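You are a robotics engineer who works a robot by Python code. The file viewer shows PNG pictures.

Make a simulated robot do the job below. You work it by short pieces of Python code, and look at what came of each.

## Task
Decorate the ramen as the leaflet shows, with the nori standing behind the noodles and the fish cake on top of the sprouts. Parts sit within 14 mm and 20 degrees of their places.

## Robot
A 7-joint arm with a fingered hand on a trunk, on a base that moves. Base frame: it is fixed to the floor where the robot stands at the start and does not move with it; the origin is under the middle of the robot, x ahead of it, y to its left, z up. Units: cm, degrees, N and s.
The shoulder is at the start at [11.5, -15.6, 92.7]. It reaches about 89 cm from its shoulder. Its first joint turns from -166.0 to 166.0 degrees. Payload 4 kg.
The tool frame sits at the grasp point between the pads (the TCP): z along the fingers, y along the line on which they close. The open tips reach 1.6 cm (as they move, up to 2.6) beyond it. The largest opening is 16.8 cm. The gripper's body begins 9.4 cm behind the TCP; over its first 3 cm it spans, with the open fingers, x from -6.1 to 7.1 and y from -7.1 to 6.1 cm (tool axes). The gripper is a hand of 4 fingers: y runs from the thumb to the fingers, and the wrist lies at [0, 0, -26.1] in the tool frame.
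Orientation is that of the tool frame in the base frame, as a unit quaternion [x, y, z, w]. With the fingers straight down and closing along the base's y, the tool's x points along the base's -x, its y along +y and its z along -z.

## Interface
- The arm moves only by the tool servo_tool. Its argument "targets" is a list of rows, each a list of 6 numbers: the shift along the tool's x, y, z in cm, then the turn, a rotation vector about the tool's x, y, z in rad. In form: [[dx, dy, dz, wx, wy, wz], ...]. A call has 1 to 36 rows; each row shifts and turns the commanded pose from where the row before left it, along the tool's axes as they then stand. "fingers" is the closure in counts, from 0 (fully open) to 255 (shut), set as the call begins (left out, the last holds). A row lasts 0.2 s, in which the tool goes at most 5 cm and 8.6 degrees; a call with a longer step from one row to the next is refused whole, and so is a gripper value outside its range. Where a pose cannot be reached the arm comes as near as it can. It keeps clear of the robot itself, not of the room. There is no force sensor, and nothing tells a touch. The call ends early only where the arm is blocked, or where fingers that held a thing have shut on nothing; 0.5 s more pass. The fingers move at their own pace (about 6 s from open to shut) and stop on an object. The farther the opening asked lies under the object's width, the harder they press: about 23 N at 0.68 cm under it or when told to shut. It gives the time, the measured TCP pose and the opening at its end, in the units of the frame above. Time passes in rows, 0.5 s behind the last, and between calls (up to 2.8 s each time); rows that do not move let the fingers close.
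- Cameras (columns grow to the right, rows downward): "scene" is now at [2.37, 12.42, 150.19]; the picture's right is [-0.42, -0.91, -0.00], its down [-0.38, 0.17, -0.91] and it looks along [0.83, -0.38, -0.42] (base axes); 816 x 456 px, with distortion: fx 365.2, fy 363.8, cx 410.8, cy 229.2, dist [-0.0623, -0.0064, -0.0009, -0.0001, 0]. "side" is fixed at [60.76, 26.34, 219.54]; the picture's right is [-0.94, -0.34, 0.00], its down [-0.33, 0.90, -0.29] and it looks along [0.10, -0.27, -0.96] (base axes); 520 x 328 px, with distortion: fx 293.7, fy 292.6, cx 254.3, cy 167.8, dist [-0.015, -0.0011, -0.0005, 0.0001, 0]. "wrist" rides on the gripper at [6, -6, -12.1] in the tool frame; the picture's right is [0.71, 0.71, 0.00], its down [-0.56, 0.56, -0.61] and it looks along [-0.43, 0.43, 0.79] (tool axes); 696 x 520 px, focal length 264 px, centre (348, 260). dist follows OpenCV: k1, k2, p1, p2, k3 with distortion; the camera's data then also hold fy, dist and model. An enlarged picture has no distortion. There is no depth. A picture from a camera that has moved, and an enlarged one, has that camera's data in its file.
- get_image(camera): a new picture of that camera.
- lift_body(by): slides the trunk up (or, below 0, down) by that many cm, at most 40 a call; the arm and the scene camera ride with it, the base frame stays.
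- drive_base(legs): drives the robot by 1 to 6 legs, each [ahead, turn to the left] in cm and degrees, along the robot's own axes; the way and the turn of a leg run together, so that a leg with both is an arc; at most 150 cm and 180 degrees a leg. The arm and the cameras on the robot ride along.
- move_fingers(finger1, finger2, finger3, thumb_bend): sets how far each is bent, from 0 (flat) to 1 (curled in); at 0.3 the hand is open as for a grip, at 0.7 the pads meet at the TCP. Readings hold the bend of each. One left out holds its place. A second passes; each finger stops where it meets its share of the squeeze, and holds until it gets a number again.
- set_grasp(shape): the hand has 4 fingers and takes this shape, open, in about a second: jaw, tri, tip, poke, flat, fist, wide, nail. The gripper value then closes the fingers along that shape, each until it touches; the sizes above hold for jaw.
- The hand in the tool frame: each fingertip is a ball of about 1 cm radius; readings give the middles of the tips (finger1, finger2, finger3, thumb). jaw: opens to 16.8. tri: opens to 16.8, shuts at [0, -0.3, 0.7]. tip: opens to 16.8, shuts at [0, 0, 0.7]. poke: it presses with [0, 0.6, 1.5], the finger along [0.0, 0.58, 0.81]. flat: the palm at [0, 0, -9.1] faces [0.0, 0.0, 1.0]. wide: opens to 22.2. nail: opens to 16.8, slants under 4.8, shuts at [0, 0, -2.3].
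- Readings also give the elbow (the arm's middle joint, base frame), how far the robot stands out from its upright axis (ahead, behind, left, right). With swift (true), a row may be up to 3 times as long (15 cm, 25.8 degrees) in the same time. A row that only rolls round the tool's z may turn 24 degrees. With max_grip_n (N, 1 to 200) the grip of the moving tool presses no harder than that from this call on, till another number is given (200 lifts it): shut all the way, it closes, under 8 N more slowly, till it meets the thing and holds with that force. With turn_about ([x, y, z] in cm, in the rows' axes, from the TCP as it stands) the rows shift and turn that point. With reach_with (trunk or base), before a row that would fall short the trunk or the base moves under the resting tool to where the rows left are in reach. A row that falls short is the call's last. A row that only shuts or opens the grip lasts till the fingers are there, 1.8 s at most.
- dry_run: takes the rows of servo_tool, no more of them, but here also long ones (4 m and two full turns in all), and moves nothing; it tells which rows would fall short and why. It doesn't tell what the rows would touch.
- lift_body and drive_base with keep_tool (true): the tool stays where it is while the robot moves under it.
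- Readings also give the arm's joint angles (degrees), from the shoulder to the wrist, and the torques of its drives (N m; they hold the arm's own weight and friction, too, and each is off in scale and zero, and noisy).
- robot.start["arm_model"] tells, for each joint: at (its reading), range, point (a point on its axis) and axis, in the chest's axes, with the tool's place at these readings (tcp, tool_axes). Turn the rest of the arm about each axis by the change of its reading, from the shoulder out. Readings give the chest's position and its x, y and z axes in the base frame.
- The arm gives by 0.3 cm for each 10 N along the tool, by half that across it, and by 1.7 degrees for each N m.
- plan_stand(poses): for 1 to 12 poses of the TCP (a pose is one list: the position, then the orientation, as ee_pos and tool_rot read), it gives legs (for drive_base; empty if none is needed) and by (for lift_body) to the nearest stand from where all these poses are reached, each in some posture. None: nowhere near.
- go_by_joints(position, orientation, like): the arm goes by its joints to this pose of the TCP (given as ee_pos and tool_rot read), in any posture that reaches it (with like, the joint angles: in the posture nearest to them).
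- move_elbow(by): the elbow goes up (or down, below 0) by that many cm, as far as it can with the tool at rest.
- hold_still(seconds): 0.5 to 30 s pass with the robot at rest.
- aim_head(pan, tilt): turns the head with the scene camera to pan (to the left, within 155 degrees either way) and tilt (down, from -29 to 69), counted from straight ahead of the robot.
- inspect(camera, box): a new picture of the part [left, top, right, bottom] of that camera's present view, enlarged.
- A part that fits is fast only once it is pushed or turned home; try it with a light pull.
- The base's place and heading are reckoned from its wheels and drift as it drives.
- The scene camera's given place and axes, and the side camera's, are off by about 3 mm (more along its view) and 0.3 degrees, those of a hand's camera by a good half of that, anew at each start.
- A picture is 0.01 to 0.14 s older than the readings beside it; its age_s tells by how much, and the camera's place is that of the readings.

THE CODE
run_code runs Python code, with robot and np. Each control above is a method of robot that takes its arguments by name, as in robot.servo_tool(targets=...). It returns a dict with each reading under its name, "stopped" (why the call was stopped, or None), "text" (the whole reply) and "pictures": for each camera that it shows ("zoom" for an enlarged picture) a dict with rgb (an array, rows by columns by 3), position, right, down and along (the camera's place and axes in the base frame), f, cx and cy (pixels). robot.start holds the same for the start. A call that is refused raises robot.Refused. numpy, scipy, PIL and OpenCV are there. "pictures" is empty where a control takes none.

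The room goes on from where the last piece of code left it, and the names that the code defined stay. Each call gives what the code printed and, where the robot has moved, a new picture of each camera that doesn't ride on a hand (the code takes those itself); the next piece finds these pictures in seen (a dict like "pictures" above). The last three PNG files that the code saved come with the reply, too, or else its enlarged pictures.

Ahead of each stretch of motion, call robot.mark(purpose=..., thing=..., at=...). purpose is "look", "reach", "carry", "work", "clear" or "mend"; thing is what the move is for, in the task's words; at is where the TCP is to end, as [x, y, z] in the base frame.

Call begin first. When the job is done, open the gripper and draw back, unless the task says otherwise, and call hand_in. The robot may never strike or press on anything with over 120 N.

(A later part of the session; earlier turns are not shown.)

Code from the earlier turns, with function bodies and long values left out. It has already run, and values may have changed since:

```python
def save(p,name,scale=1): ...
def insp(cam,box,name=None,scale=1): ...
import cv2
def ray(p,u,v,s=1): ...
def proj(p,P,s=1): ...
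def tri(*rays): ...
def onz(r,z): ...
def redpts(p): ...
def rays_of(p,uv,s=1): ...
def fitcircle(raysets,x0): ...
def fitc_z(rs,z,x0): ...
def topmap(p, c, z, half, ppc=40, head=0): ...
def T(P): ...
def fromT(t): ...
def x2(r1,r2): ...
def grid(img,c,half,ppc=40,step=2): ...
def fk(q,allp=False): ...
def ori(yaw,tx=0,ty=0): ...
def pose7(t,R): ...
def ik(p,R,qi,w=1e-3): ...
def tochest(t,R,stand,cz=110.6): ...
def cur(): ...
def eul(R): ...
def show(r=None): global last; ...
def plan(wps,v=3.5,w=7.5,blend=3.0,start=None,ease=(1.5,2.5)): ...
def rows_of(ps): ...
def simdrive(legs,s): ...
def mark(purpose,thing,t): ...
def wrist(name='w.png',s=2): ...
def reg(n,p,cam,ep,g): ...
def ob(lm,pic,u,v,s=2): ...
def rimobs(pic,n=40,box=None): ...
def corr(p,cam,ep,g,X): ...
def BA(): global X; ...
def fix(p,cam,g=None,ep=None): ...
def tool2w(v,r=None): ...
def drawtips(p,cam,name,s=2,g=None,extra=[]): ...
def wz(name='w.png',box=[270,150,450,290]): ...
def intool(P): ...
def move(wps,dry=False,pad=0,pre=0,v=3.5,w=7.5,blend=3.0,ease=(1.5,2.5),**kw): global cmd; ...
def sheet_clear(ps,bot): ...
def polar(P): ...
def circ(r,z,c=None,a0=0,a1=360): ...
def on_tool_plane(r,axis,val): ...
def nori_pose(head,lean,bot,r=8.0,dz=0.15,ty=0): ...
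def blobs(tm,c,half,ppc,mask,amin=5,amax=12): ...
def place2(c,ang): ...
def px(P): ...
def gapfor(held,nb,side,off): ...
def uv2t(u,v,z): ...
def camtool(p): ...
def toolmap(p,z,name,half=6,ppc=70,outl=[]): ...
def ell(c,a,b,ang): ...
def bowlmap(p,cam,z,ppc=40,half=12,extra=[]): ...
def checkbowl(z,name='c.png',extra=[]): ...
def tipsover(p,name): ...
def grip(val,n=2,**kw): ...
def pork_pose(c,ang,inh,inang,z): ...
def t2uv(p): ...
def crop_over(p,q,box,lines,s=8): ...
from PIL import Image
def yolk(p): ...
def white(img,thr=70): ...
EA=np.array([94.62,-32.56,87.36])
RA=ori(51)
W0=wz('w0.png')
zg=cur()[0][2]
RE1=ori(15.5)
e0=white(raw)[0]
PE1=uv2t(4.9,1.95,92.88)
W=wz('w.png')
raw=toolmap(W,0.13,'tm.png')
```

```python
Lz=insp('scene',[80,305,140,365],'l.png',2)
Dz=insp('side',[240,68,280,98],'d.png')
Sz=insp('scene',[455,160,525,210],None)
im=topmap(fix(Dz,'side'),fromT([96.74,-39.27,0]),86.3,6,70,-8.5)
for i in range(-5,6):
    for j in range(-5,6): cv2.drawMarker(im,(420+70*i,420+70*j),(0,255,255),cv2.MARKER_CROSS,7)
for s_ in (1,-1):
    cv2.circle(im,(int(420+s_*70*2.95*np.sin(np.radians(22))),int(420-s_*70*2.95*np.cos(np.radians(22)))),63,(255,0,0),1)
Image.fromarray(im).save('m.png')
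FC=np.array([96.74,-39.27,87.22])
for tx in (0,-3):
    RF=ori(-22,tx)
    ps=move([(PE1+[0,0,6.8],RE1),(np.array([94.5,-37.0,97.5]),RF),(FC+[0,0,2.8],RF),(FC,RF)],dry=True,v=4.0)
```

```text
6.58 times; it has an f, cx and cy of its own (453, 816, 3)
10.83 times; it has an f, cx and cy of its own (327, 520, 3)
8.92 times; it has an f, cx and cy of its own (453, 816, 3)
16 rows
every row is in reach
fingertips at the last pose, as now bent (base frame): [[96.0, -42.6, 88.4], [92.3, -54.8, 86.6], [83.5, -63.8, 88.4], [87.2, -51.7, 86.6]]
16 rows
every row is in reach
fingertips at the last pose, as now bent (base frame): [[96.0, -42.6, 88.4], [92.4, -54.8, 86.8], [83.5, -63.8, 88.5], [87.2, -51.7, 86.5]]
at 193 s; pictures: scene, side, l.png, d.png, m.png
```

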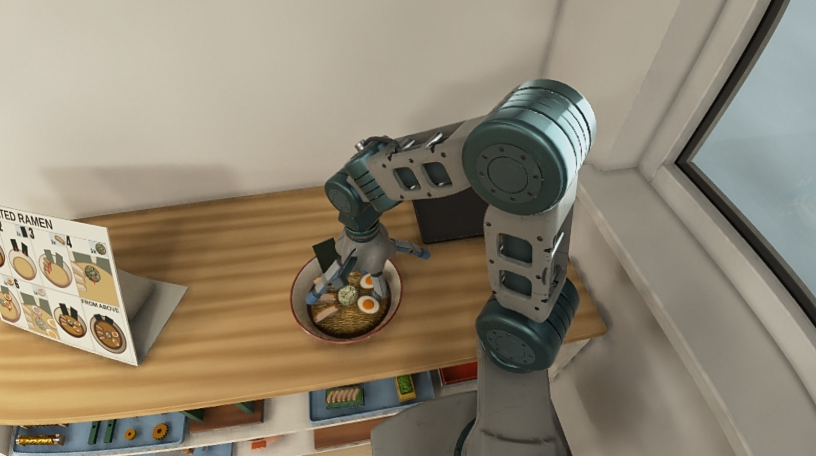

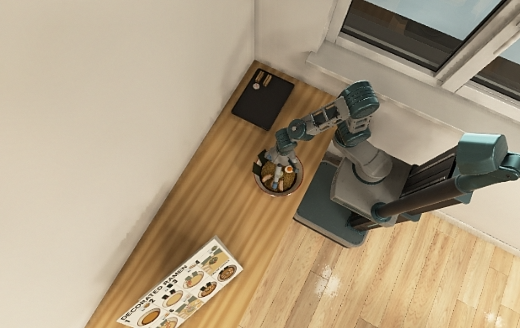

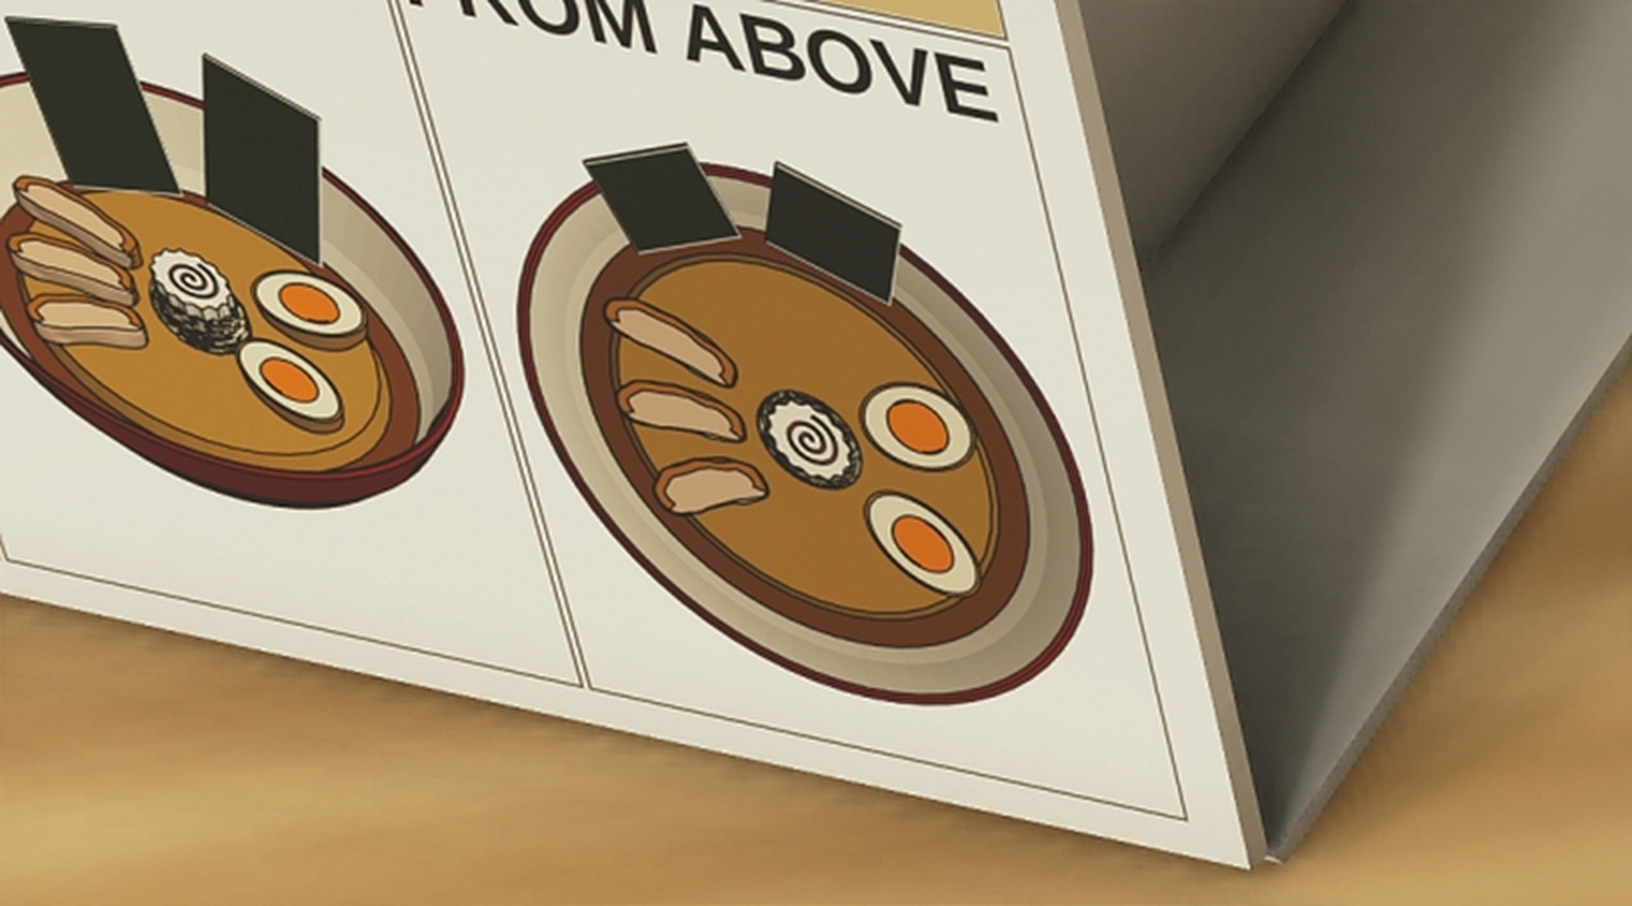

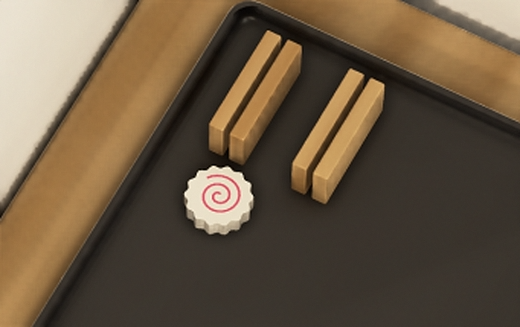

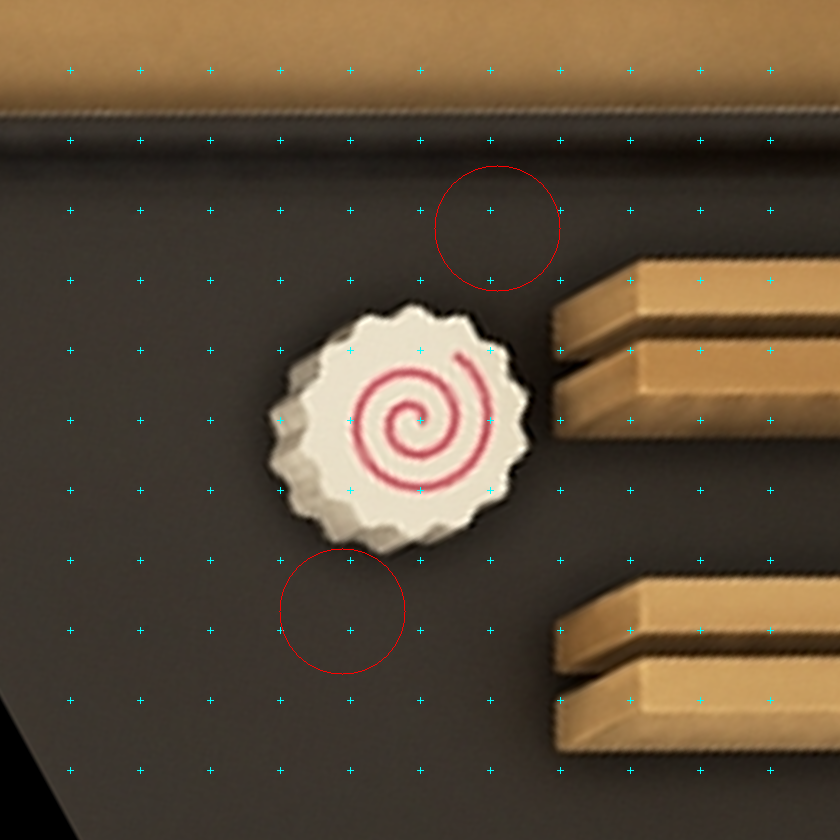

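```python
yd=RE1[:,1]
r=move([(PE1-0.08*yd+[0,0,1.6],RE1,1.0),(PE1+[0,0,6.8],RE1)],ease=(1.5,1.0),blend=0.5,fingers=189)
FC=np.array([96.74,-39.2,87.22]);RF=ori(-22)
mark('reach','fish cake',FC)
wps=[(np.array([94.5,-37.0,98.5]),RF),(FC+[0,0,2.8],RF,2.5)]
r=move(wps,v=3.8,fingers=195)
W=wz('w.png',[250,110,450,280]);raw=toolmap(W,cur()[0][2]-86.3,'tm.png');print(white(raw)[0])
a,b=checkbowl(92.75,'c.png')
```

```text
4 rows
t 194.1 stop None | T [66.54 -6.2  99.72] ori [15.56 -0.07  0.25] gap 4.42 tip bend [0.05, 0.6, 0.04, 0.59]
  q [16.1, -61.2, -1.6, 121.6, 0.3, 60.1, 29.2] trunk [-59.1, -0.1] base [20.09, -25.49, -8.5]
  tips [[12.38, 0.01, -1.18], [0.03, 3.1, 0.63], [-12.44, -0.02, -1.25], [0.06, -3.04, 0.57]] tq [-0.55, -0.34, -6.34, -6.11, 0.07, -0.08, -0.08]
  err [-0.03 -0.07  0.04]
16 rows
t 197.7 stop None | T [ 96.76 -39.34  90.18] ori [-22.17   0.1   -0.06] gap 3.9 tip bend [0.05, 0.61, 0.04, 0.61]
  q [23.5, -12.3, 59.3, 47.5, 0.0, 73.3, 10.9] trunk [-59.1, -0.1] base [20.09, -25.49, -8.5]
  tips [[12.38, 0.01, -1.18], [-0.03, 2.91, 0.75], [-12.44, -0.02, -1.25], [0.04, -2.96, 0.71]] tq [0.47, -0.79, -16.9, -6.32, 0.08, -0.14, -0.11]
  err [ 0.02 -0.14  0.16]
((411.0923767089844, 433.677978515625), (221.9182586669922, 246.07188415527344), 44.19862365722656)
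at 198 s; pictures: scene, side, w.png, tm.png, c.png
```

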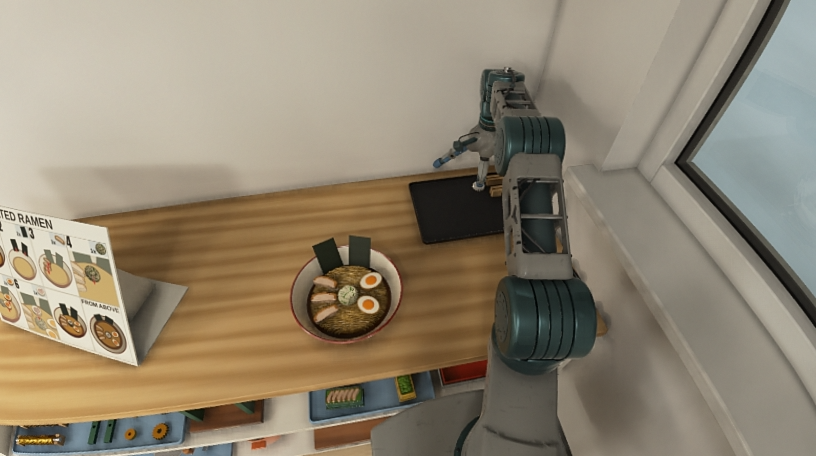

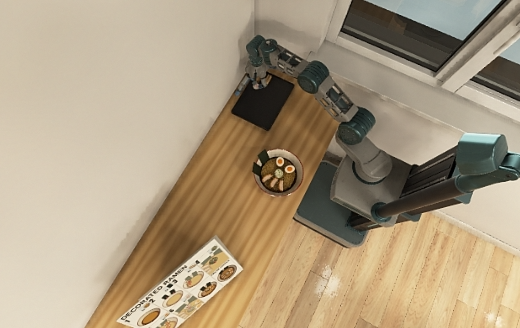

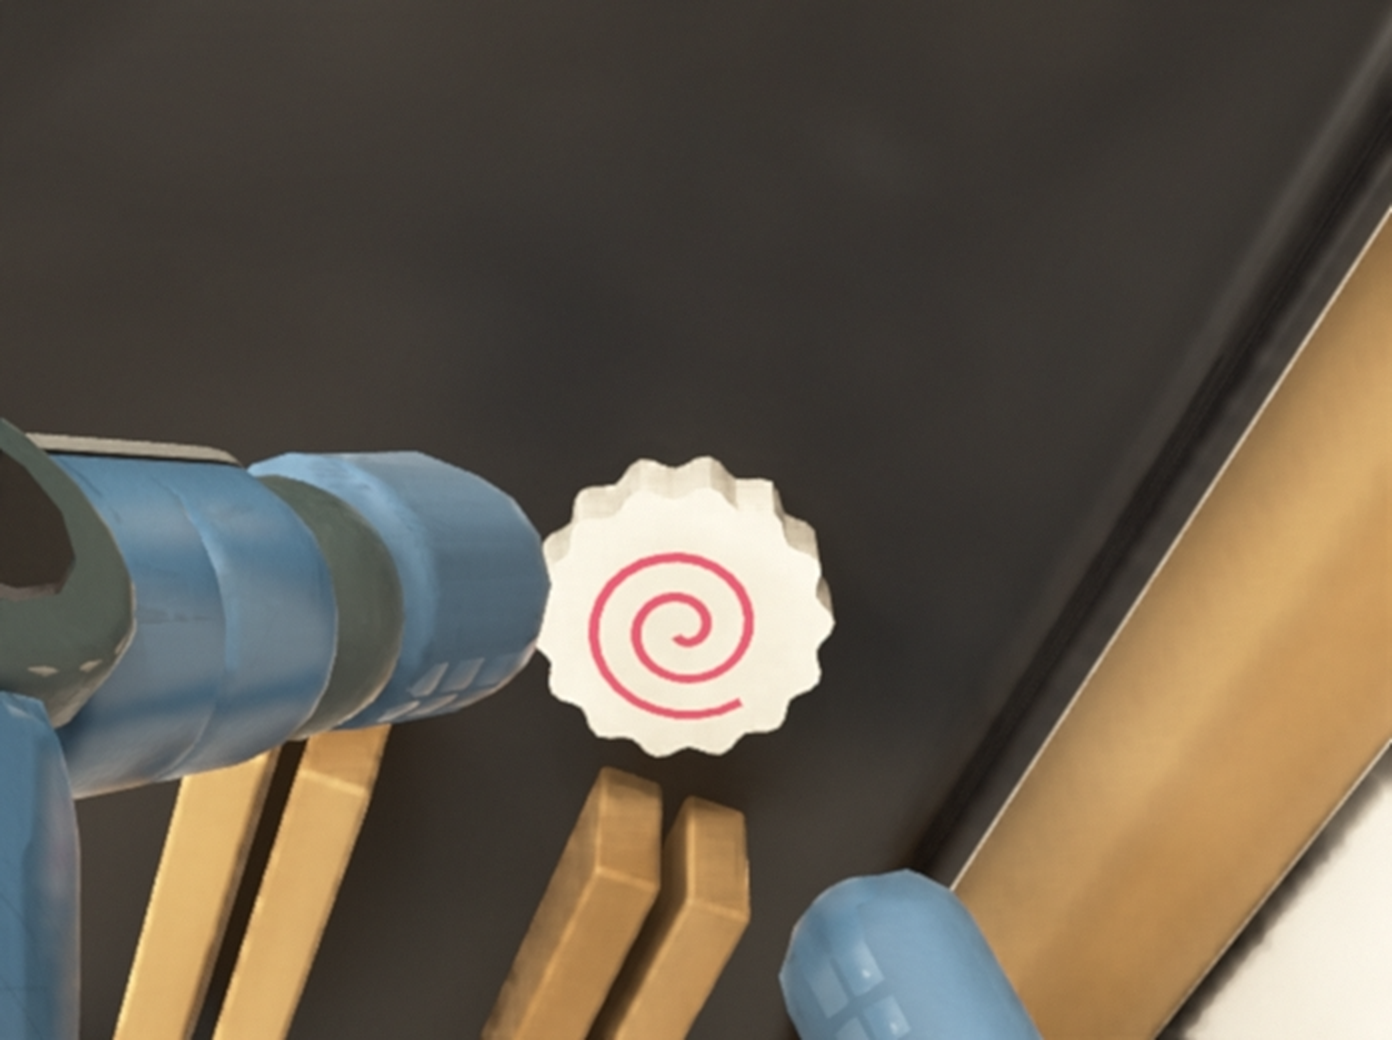

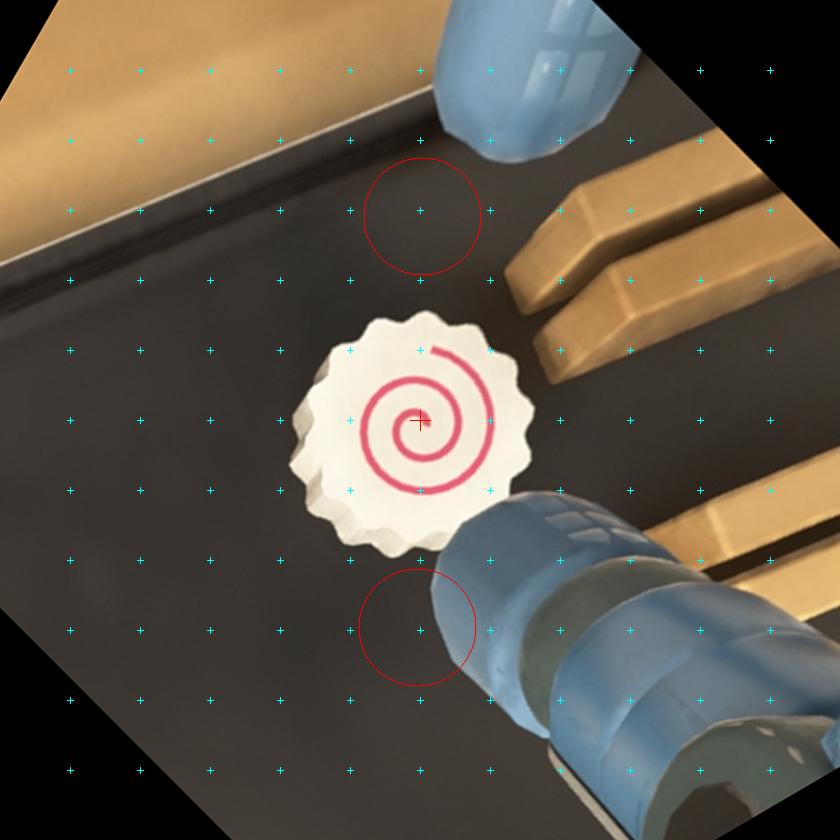

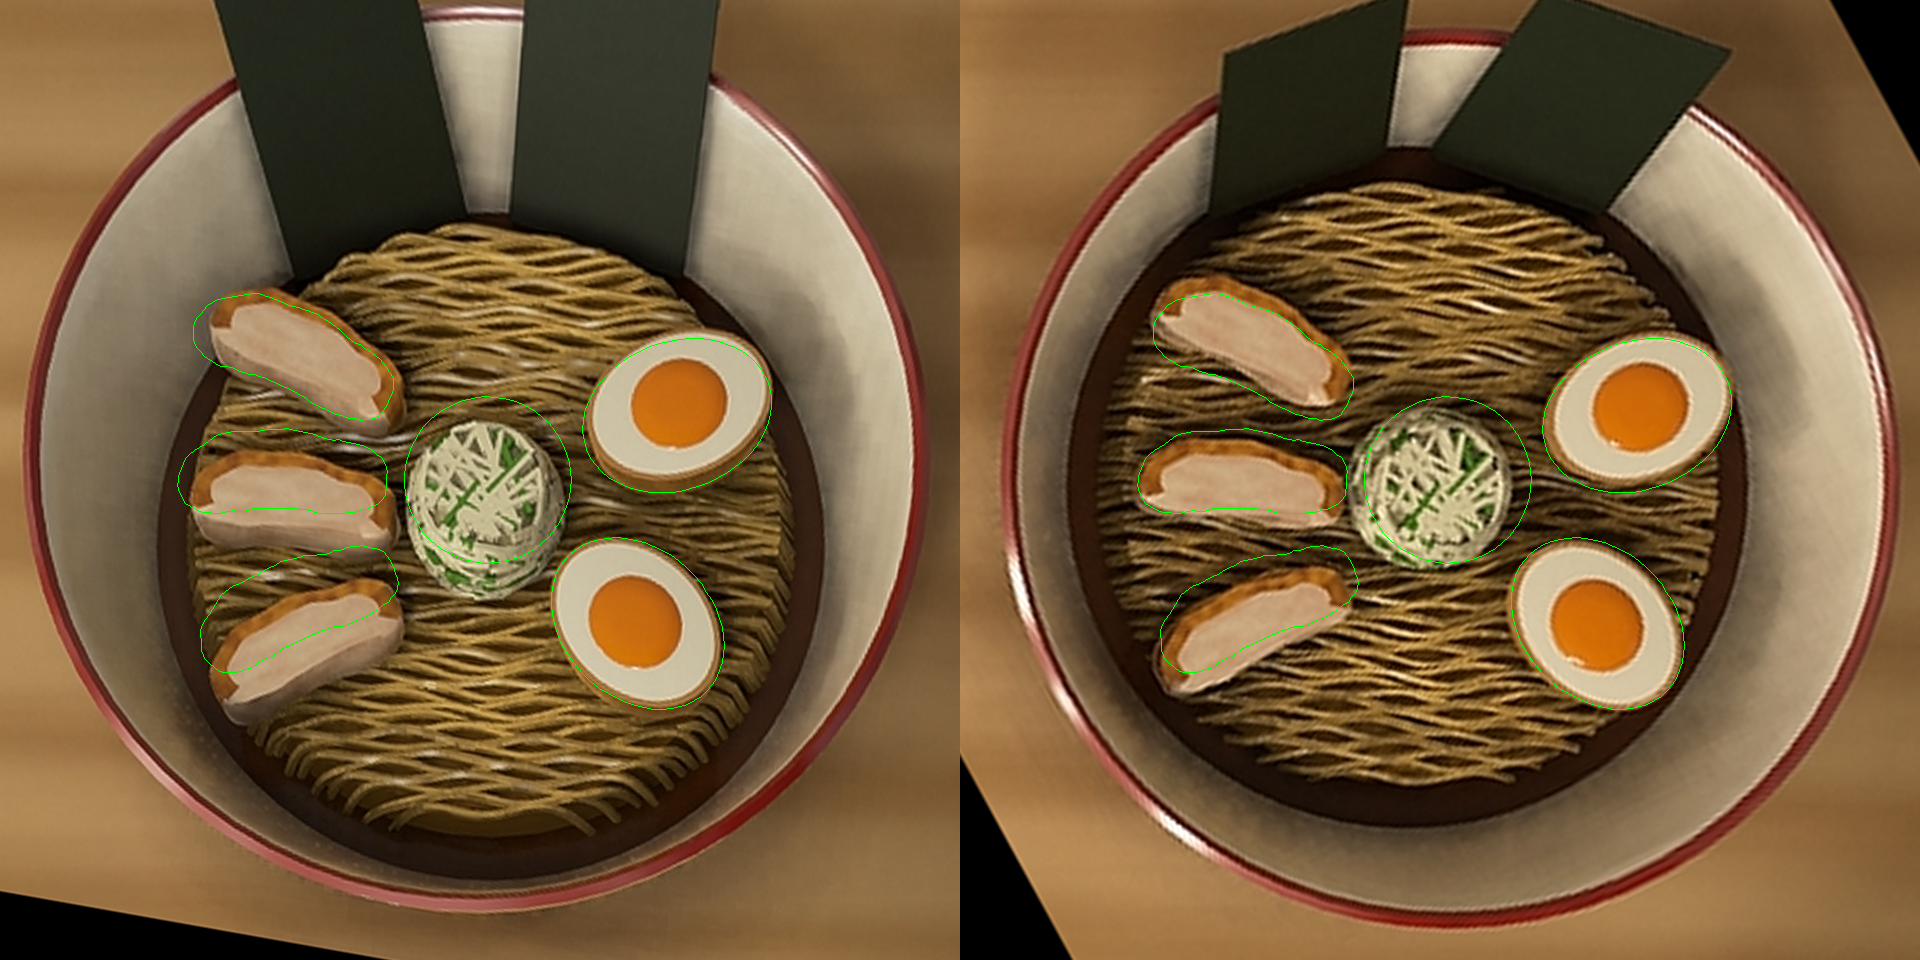

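```python
FC=np.array([96.71,-39.22,87.15])
mark('reach','fish cake',FC)
Wh=W;zh=cur()[0].copy()
r=move([(FC,RF)],v=0.8)
W0=wz('w0.png');raw=toolmap(W0,cur()[0][2]-86.3,'tm0.png')
Sz=insp('scene',[460,165,505,200],'s.png',2)
```

```text
6 rows
t 199.2 stop None | T [ 96.6  -39.29  87.13] ori [-22.17   0.1   -0.06] gap 3.9 tip bend [0.05, 0.61, 0.04, 0.61]
  q [23.6, -12.4, 61.7, 48.9, 0.1, 69.5, 10.8] trunk [-59.1, -0.1] base [20.09, -25.49, -8.5]
  tips [[12.38, 0.01, -1.18], [-0.03, 2.91, 0.75], [-12.44, -0.02, -1.25], [0.04, -2.96, 0.71]] tq [-0.34, -0.49, -16.87, -6.22, -0.09, -0.03, -0.05]
  err [-0.11 -0.07 -0.02]
12.09 times; it has an f, cx and cy of its own (453, 816, 3)
at 199 s; pictures: scene, side, w0.png, tm0.png, s.png
```

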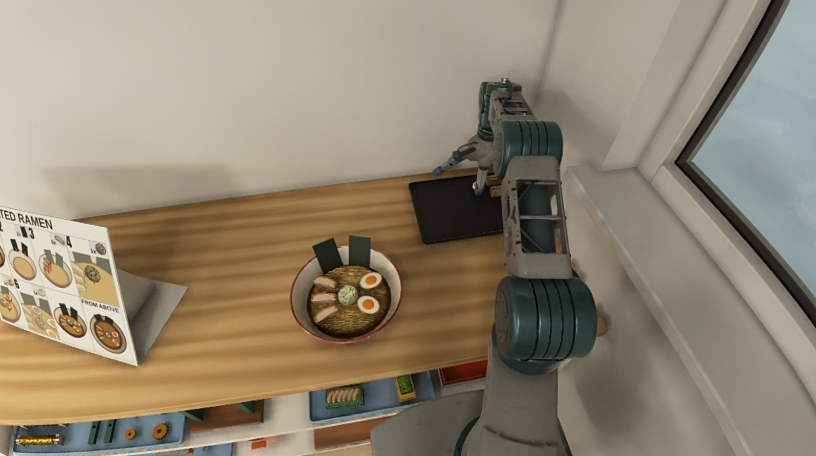

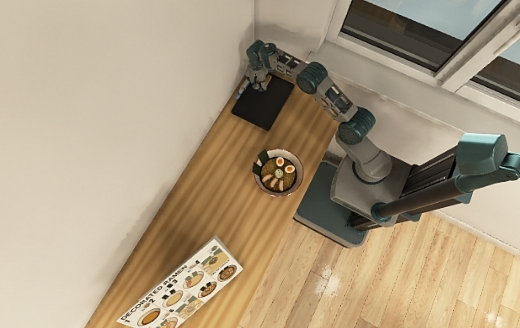

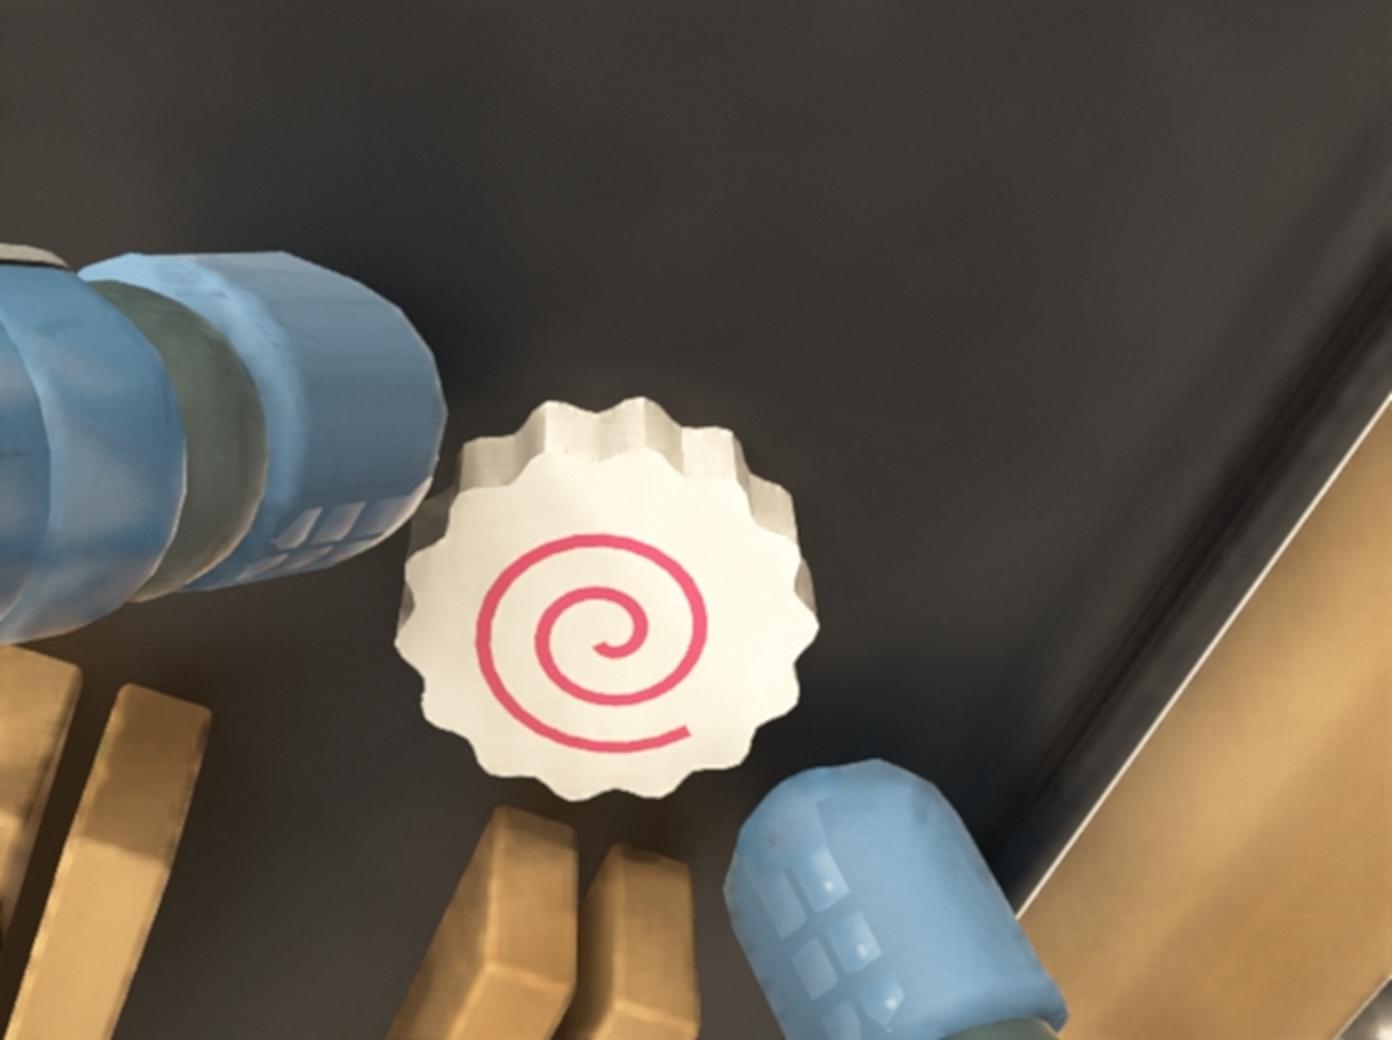

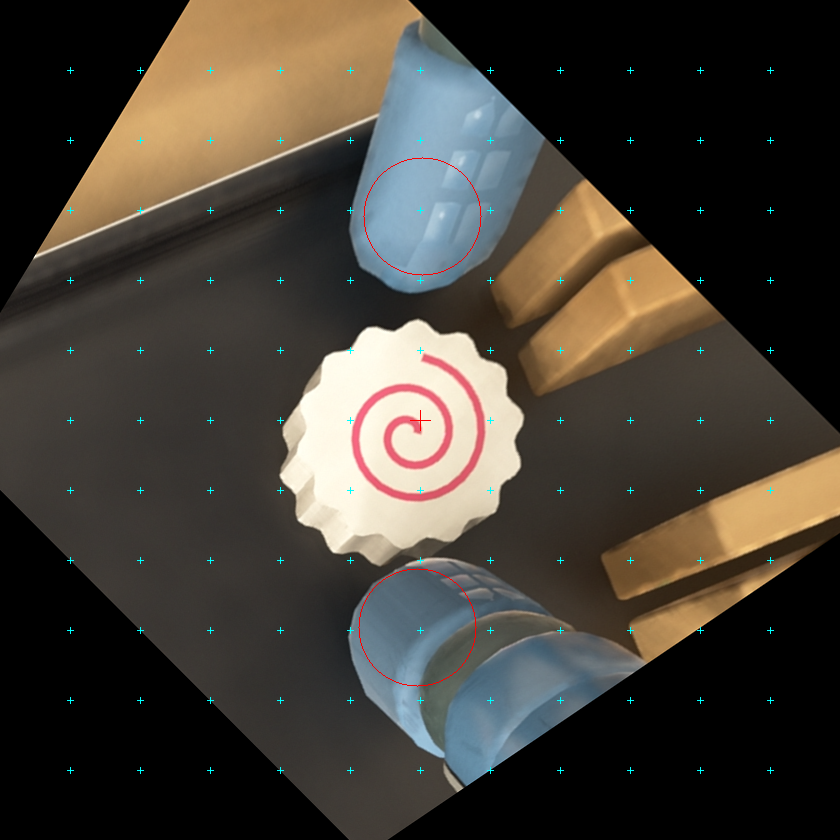

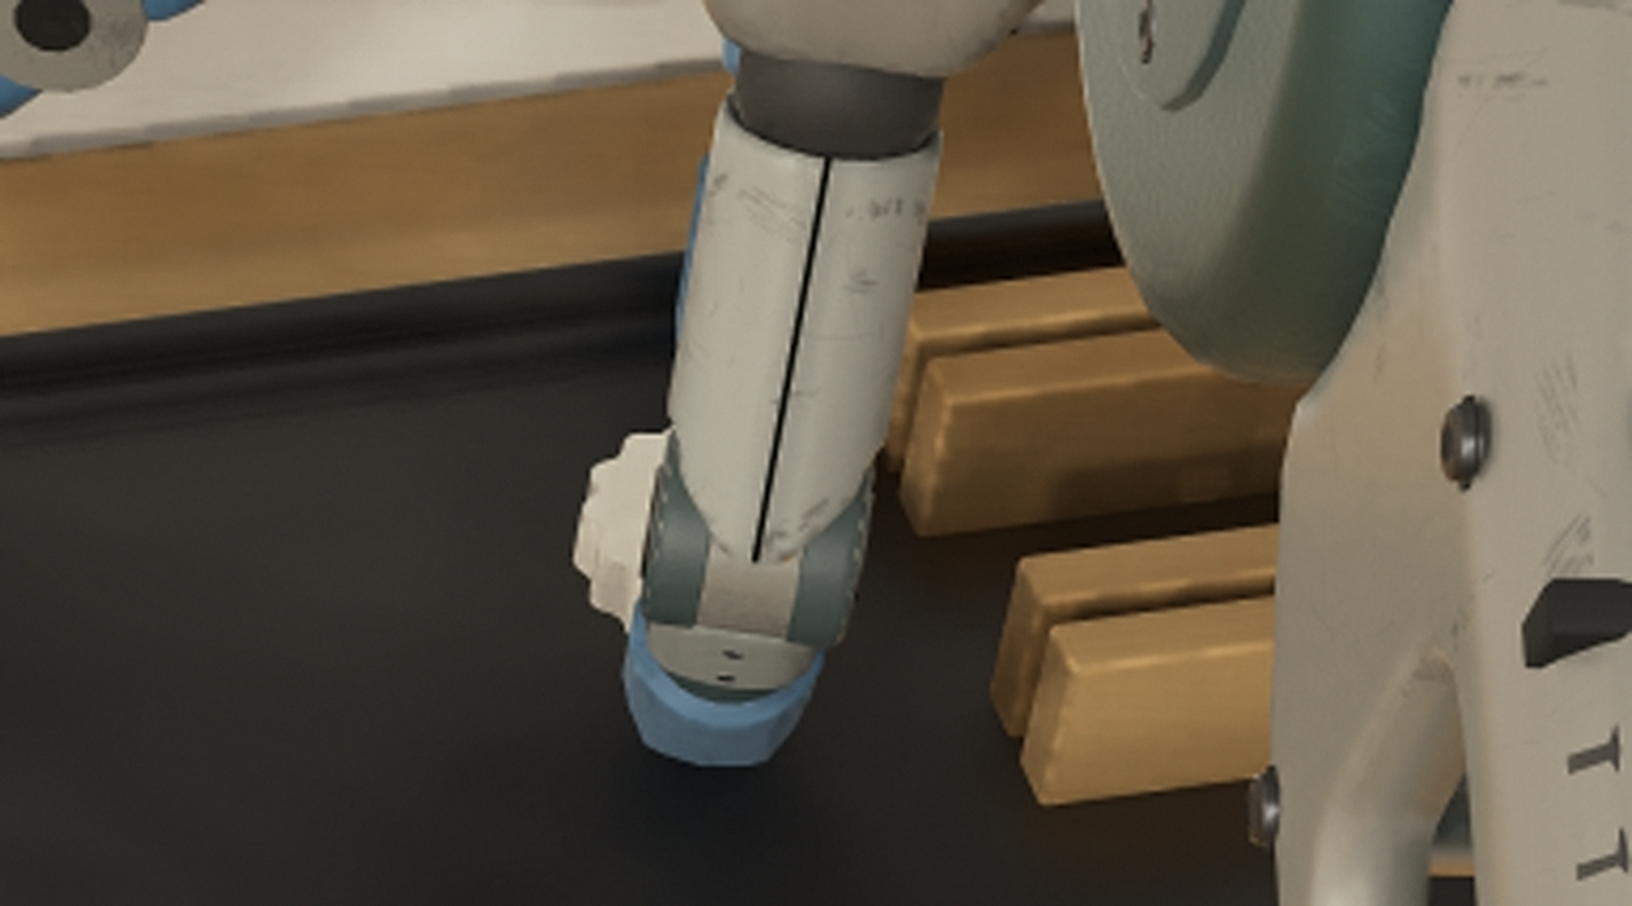

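```python
from scipy.optimize import least_squares
def spiral(img,c0=(415,425)):
    f=img.astype(float);red=np.clip((f[...,0]-f[...,1])/f[...,0].clip(1)-0.12,0,None)
    yy,xx=np.mgrid[:img.shape[0],:img.shape[1]]
    m=(np.hypot(xx-c0[0],yy-c0[1])<92)&(red>0.5*red[np.hypot(xx-c0[0],yy-c0[1])<80].max())
    x=xx[m].astype(float);y=yy[m].astype(float);best=None
    def res(p):
        dx=x-p[0];dy=-(y-p[1]);r=np.hypot(dx,dy);t=np.arctan2(dy,dx)
        e=((r/p[2]-(t-p[3])/(2*np.pi))+0.5)%1-0.5
        return e*p[2]*(r>12)
    for ph in np.linspace(0,6.28,8):
      for dx in(-6,0,6):
        for dy in(-6,0,6):
            s=least_squares(res,[c0[0]+dx,c0[1]+dy,32,ph],max_nfev=25)
            if best is None or s.cost<best.cost: best=s
    return best.x,np.sqrt(2*best.cost/len(x))
sideimg=topmap(fix(Dz,'side'),fromT([96.74,-39.27,0]),86.3,6,70,-8.5)
s0=spiral(sideimg,(412,421));print(s0)
s1=spiral(toolmap(Wh,3.88,None),(421,424));print(s1)
s2=spiral(toolmap(W0,0.83,None),(410,431));print(s2)
cz=-camtool(W0)['position'][2];print(camtool(W0)['position'])
for s_,z_ in((s1,3.88),(s2,0.83)): print('tool z of top',(cz+z_)*s0[0][2]/s_[0][2]-cz)
D2=insp('side',[240,68,280,98],'d.png',2)
```

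```text
(array([413.58, 421.37,  32.76,  -1.56]), np.float64(2.0270108677709477))
(array([418.66, 426.88,  32.53,  -1.23]), np.float64(1.9264862716950513))
(array([409.89, 433.99,  32.15,  -1.25]), np.float64(2.0424463941545903))
[  5.98  -6.02 -12.02]
tool z of top 3.9898560355956416
tool z of top 1.0731260662416666
10.83 times; it has an f, cx and cy of its own (327, 520, 3)
at 199 s; pictures: d.png
```

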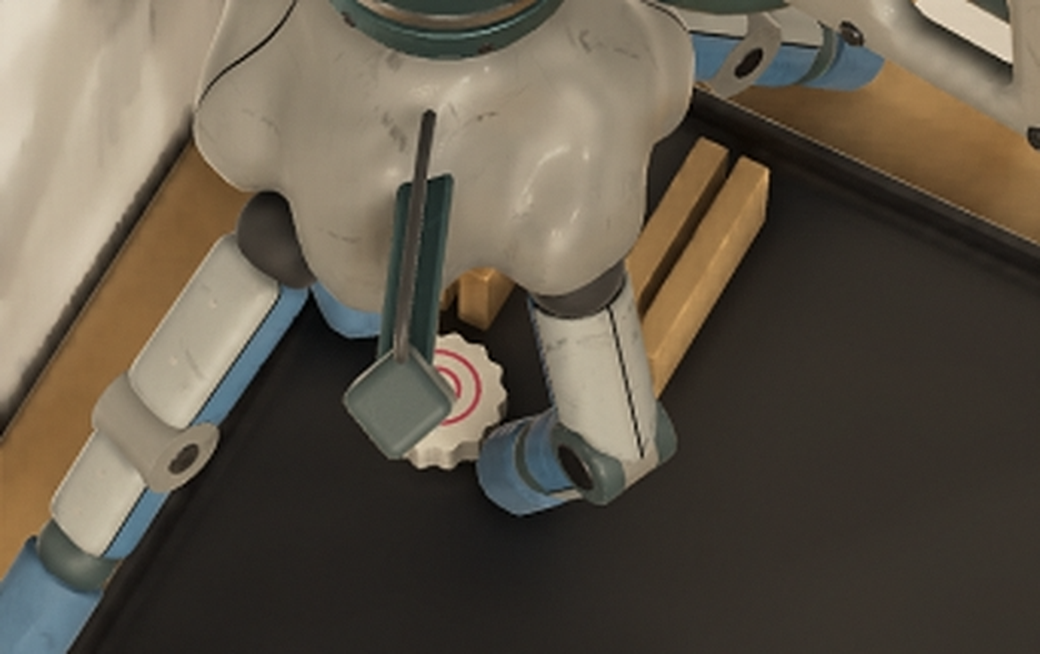

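```python
q=camtool(W0)
for t_,b_ in [((545,452),(548,401)),((645,447),(641,398)),((735,480),(728,429)),((458,492),(465,443))]:
    Pt=onz(ray(q,*t_,s=2),1.05);o,d=ray(q,*b_,s=2)
    k=np.dot(Pt[:2]-o[:2],d[:2])/np.dot(d[:2],d[:2]);print(Pt,o+k*d)
def outline(img,c0):
    g=cv2.cvtColor(img,cv2.COLOR_RGB2GRAY).astype(np.float32);out=[]
    for a_ in np.radians(np.arange(0,360,1.0)):
        rr=np.arange(90,140,0.25);v=cv2.remap(g,(c0[0]+rr*np.cos(a_)).astype(np.float32)[None],(c0[1]-rr*np.sin(a_)).astype(np.float32)[None],cv2.INTER_LINEAR)[0]
        out.append(rr[np.argmax(v<135)])
    return np.array(out)
o0=outline(sideimg,s0[0][:2]);o2=outline(toolmap(W0,0.83,None),s2[0][:2])
print(np.r_[o0[330:],o0[:99]].mean()/70,np.r_[o2[352:],o2[:121]].mean()/70)
```

```text
[ 0.86 -1.54  1.05] [ 0.86 -1.54  1.89]
[ 1.41 -1.05  1.05] [ 1.4  -1.06  1.86]
[ 1.69 -0.38  1.05] [ 1.68 -0.39  1.88]
[ 0.16 -1.77  1.05] [ 0.17 -1.77  1.84]
1.5835271317829458 1.5718715393133997
at 199 s; pictures: none, as the robot has not moved
```

```python
FC=FC+[0,0,-0.15]
mark('reach','fish cake',FC)
r=robot.servo_tool(targets=[[0,0,0.15,0,0,0]]);show(r);cmd=(FC.copy(),RF)
W1=wz('w0.png');s3=spiral(toolmap(W1,0.83,None),(413,428));print(s3,'z top',(cz+0.83)*s0[0][2]/s3[0][2]-cz)
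r=grip(228,1)
r=robot.move_fingers(finger1=0.0,finger3=0.0);show(r)
W2=wz('w.png');s4=spiral(toolmap(W2,0.83,'tm.png'),(413,428));print(s4,'z top',(cz+0.83)*s0[0][2]/s4[0][2]-cz)
```

```text
t 199.5 stop None | T [ 96.59 -39.28  87.12] ori [-22.17   0.1   -0.06] gap 3.91 tip bend [0.05, 0.61, 0.04, 0.61]
  q [23.6, -12.4, 61.7, 48.9, 0.1, 69.4, 10.8] trunk [-59.1, -0.1] base [20.09, -25.49, -8.5]
  tips [[12.38, 0.01, -1.18], [-0.03, 2.91, 0.75], [-12.44, -0.02, -1.25], [0.04, -2.96, 0.71]] tq [-0.32, -0.2, -15.49, -6.21, -0.06, -0.21, -0.05]
(array([410.32, 433.29,  32.16,   5.03]), np.float64(2.0381226093473304)) z top 1.0689493520822904
t 200.4 stop None | T [ 96.68 -39.37  87.12] ori [-22.17   0.1   -0.06] gap 2.99 tip bend [0.14, 0.64, 0.14, 0.63]
  q [23.6, -12.4, 61.8, 49.1, 0.1, 69.3, 10.8] trunk [-59.1, -0.1] base [20.09, -25.49, -8.5]
  tips [[11.3, -0.02, -0.42], [-0.02, 2.22, 0.6], [-11.42, 0.02, -0.46], [0.0, -2.25, 0.67]] tq [-0.13, -0.06, -15.27, -5.99, -0.07, -0.06, -0.04]
t 201.4 stop None | T [ 96.69 -39.37  87.14] ori [-22.17   0.1   -0.06] gap 10.7 fingers bend [0.1, 0.64, 0.12, 0.63]
  q [23.6, -12.4, 61.8, 49.0, 0.1, 69.3, 10.9] trunk [-59.1, -0.1] base [20.09, -25.49, -8.5]
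  tips [[11.94, 0.01, -0.89], [-0.02, 2.22, 0.6], [-11.49, 0.06, -0.46], [0.0, -2.25, 0.67]] tq [-0.13, -0.26, -15.57, -5.83, -0.02, -0.16, -0.06]
(array([412.49, 427.8 ,  32.32,   5.04]), np.float64(2.0768667222790214)) z top 1.003336468750053
at 201 s; pictures: scene, side, w0.png, w.png, tm.png
```

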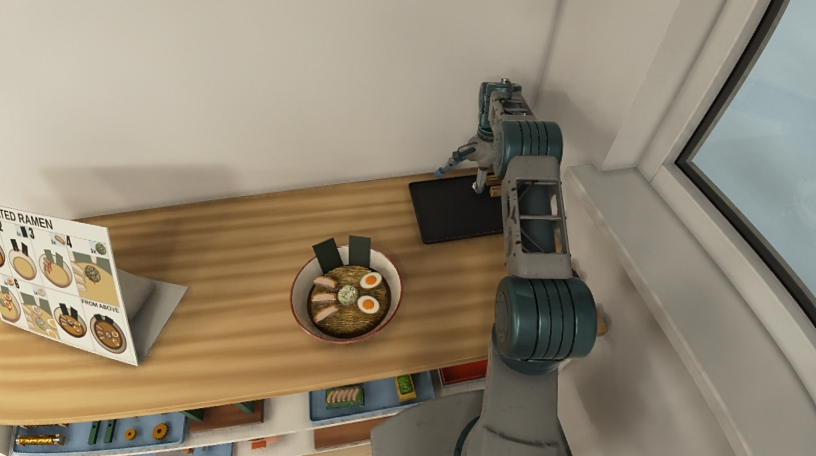

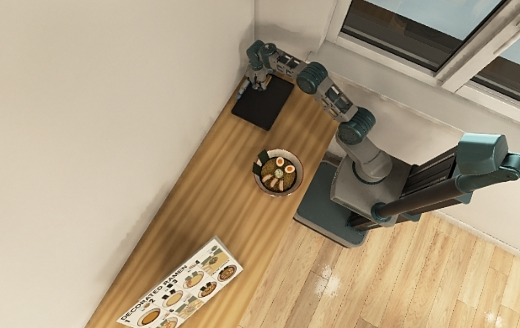

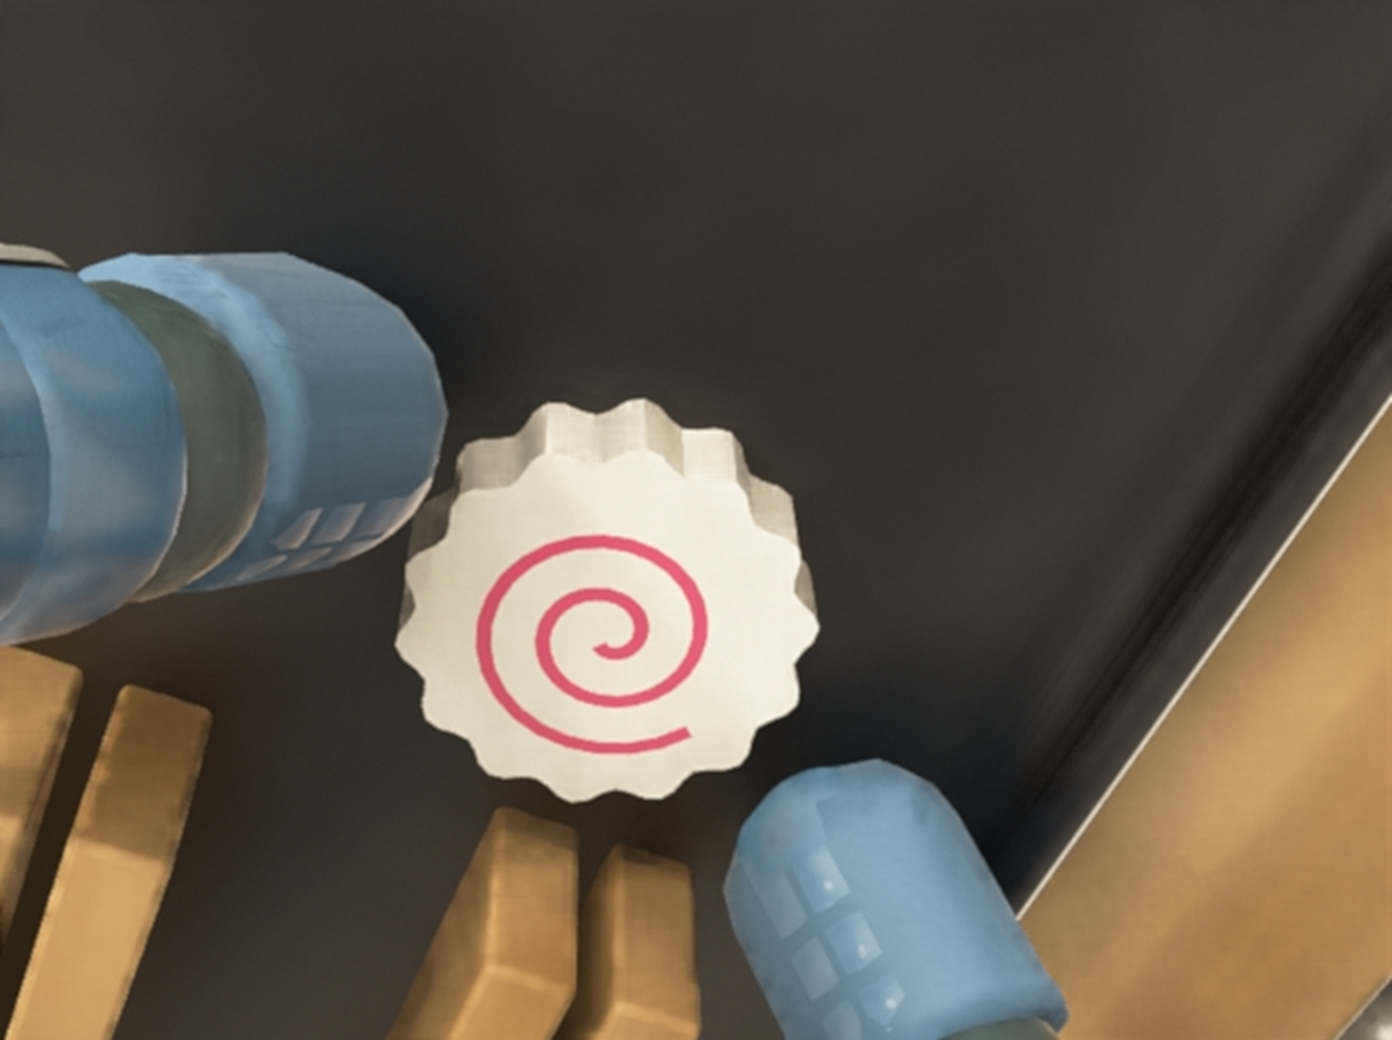

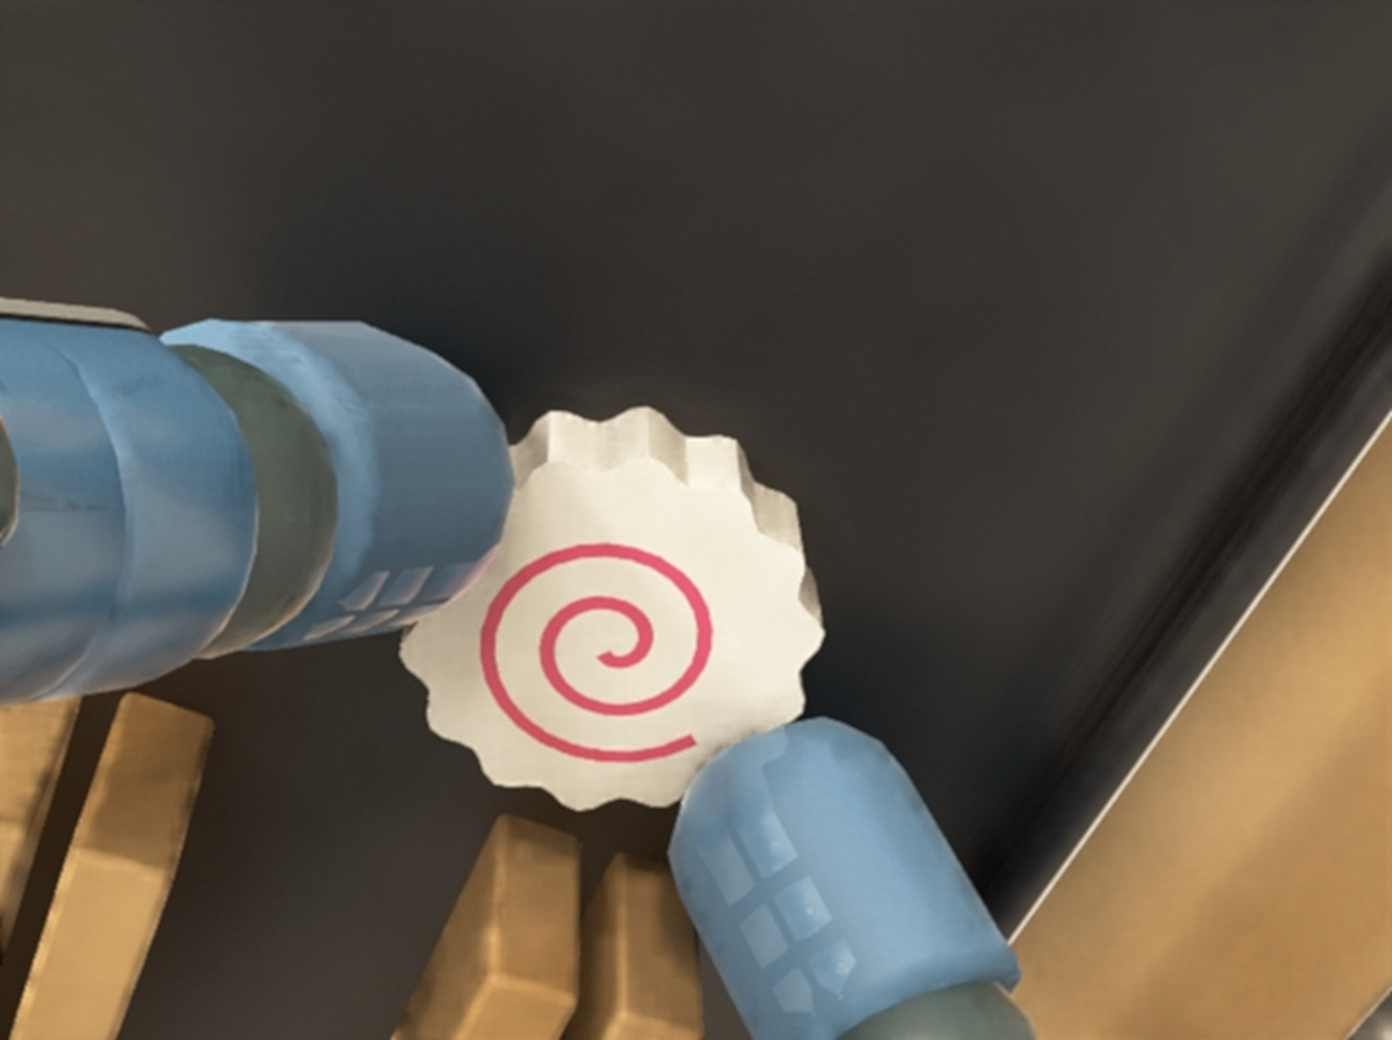

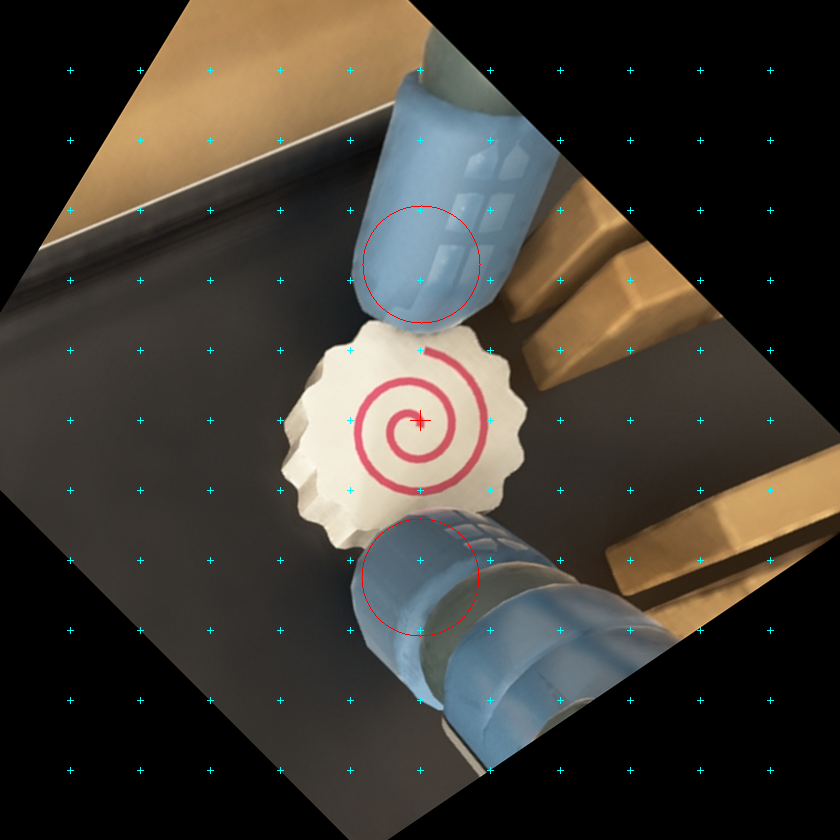

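```python
PF=uv2t(0.0,-0.12,94.65);RP=ori(-16)
mark('carry','fish cake',PF)
r=move([(FC+[0,0,1.7],RF)],v=0.6)
W3=wz('w.png');s5=spiral(toolmap(W3,0.83,'tm.png'),(413,428));print(s5,'z top',(cz+0.83)*s0[0][2]/s5[0][2]-cz)
Sz=insp('scene',[460,160,505,200],'s.png',1)
```

```text
5 rows
t 202.7 stop None | T [ 96.69 -39.31  88.72] ori [-22.17   0.    -0.  ] gap 11.25 fingers bend [0.05, 0.64, 0.11, 0.63]
  q [23.4, -12.2, 60.1, 48.7, 0.1, 71.2, 10.8] trunk [-59.1, -0.1] base [20.09, -25.49, -8.5]
  tips [[12.33, 0.11, -1.26], [-0.05, 2.28, 0.66], [-11.65, 0.0, -0.62], [0.0, -2.25, 0.67]] tq [-0.59, -0.21, -16.94, -6.7, -0.01, 0.03, -0.06]
  err [-0.02 -0.09  0.02]
(array([410.87, 428.38,  32.2 ,  -1.24]), np.float64(2.0684181747138304)) z top 1.0533697871676821
11.15 times; it has an f, cx and cy of its own (453, 816, 3)
at 203 s; pictures: scene, side, w.png, tm.png, s.png
```

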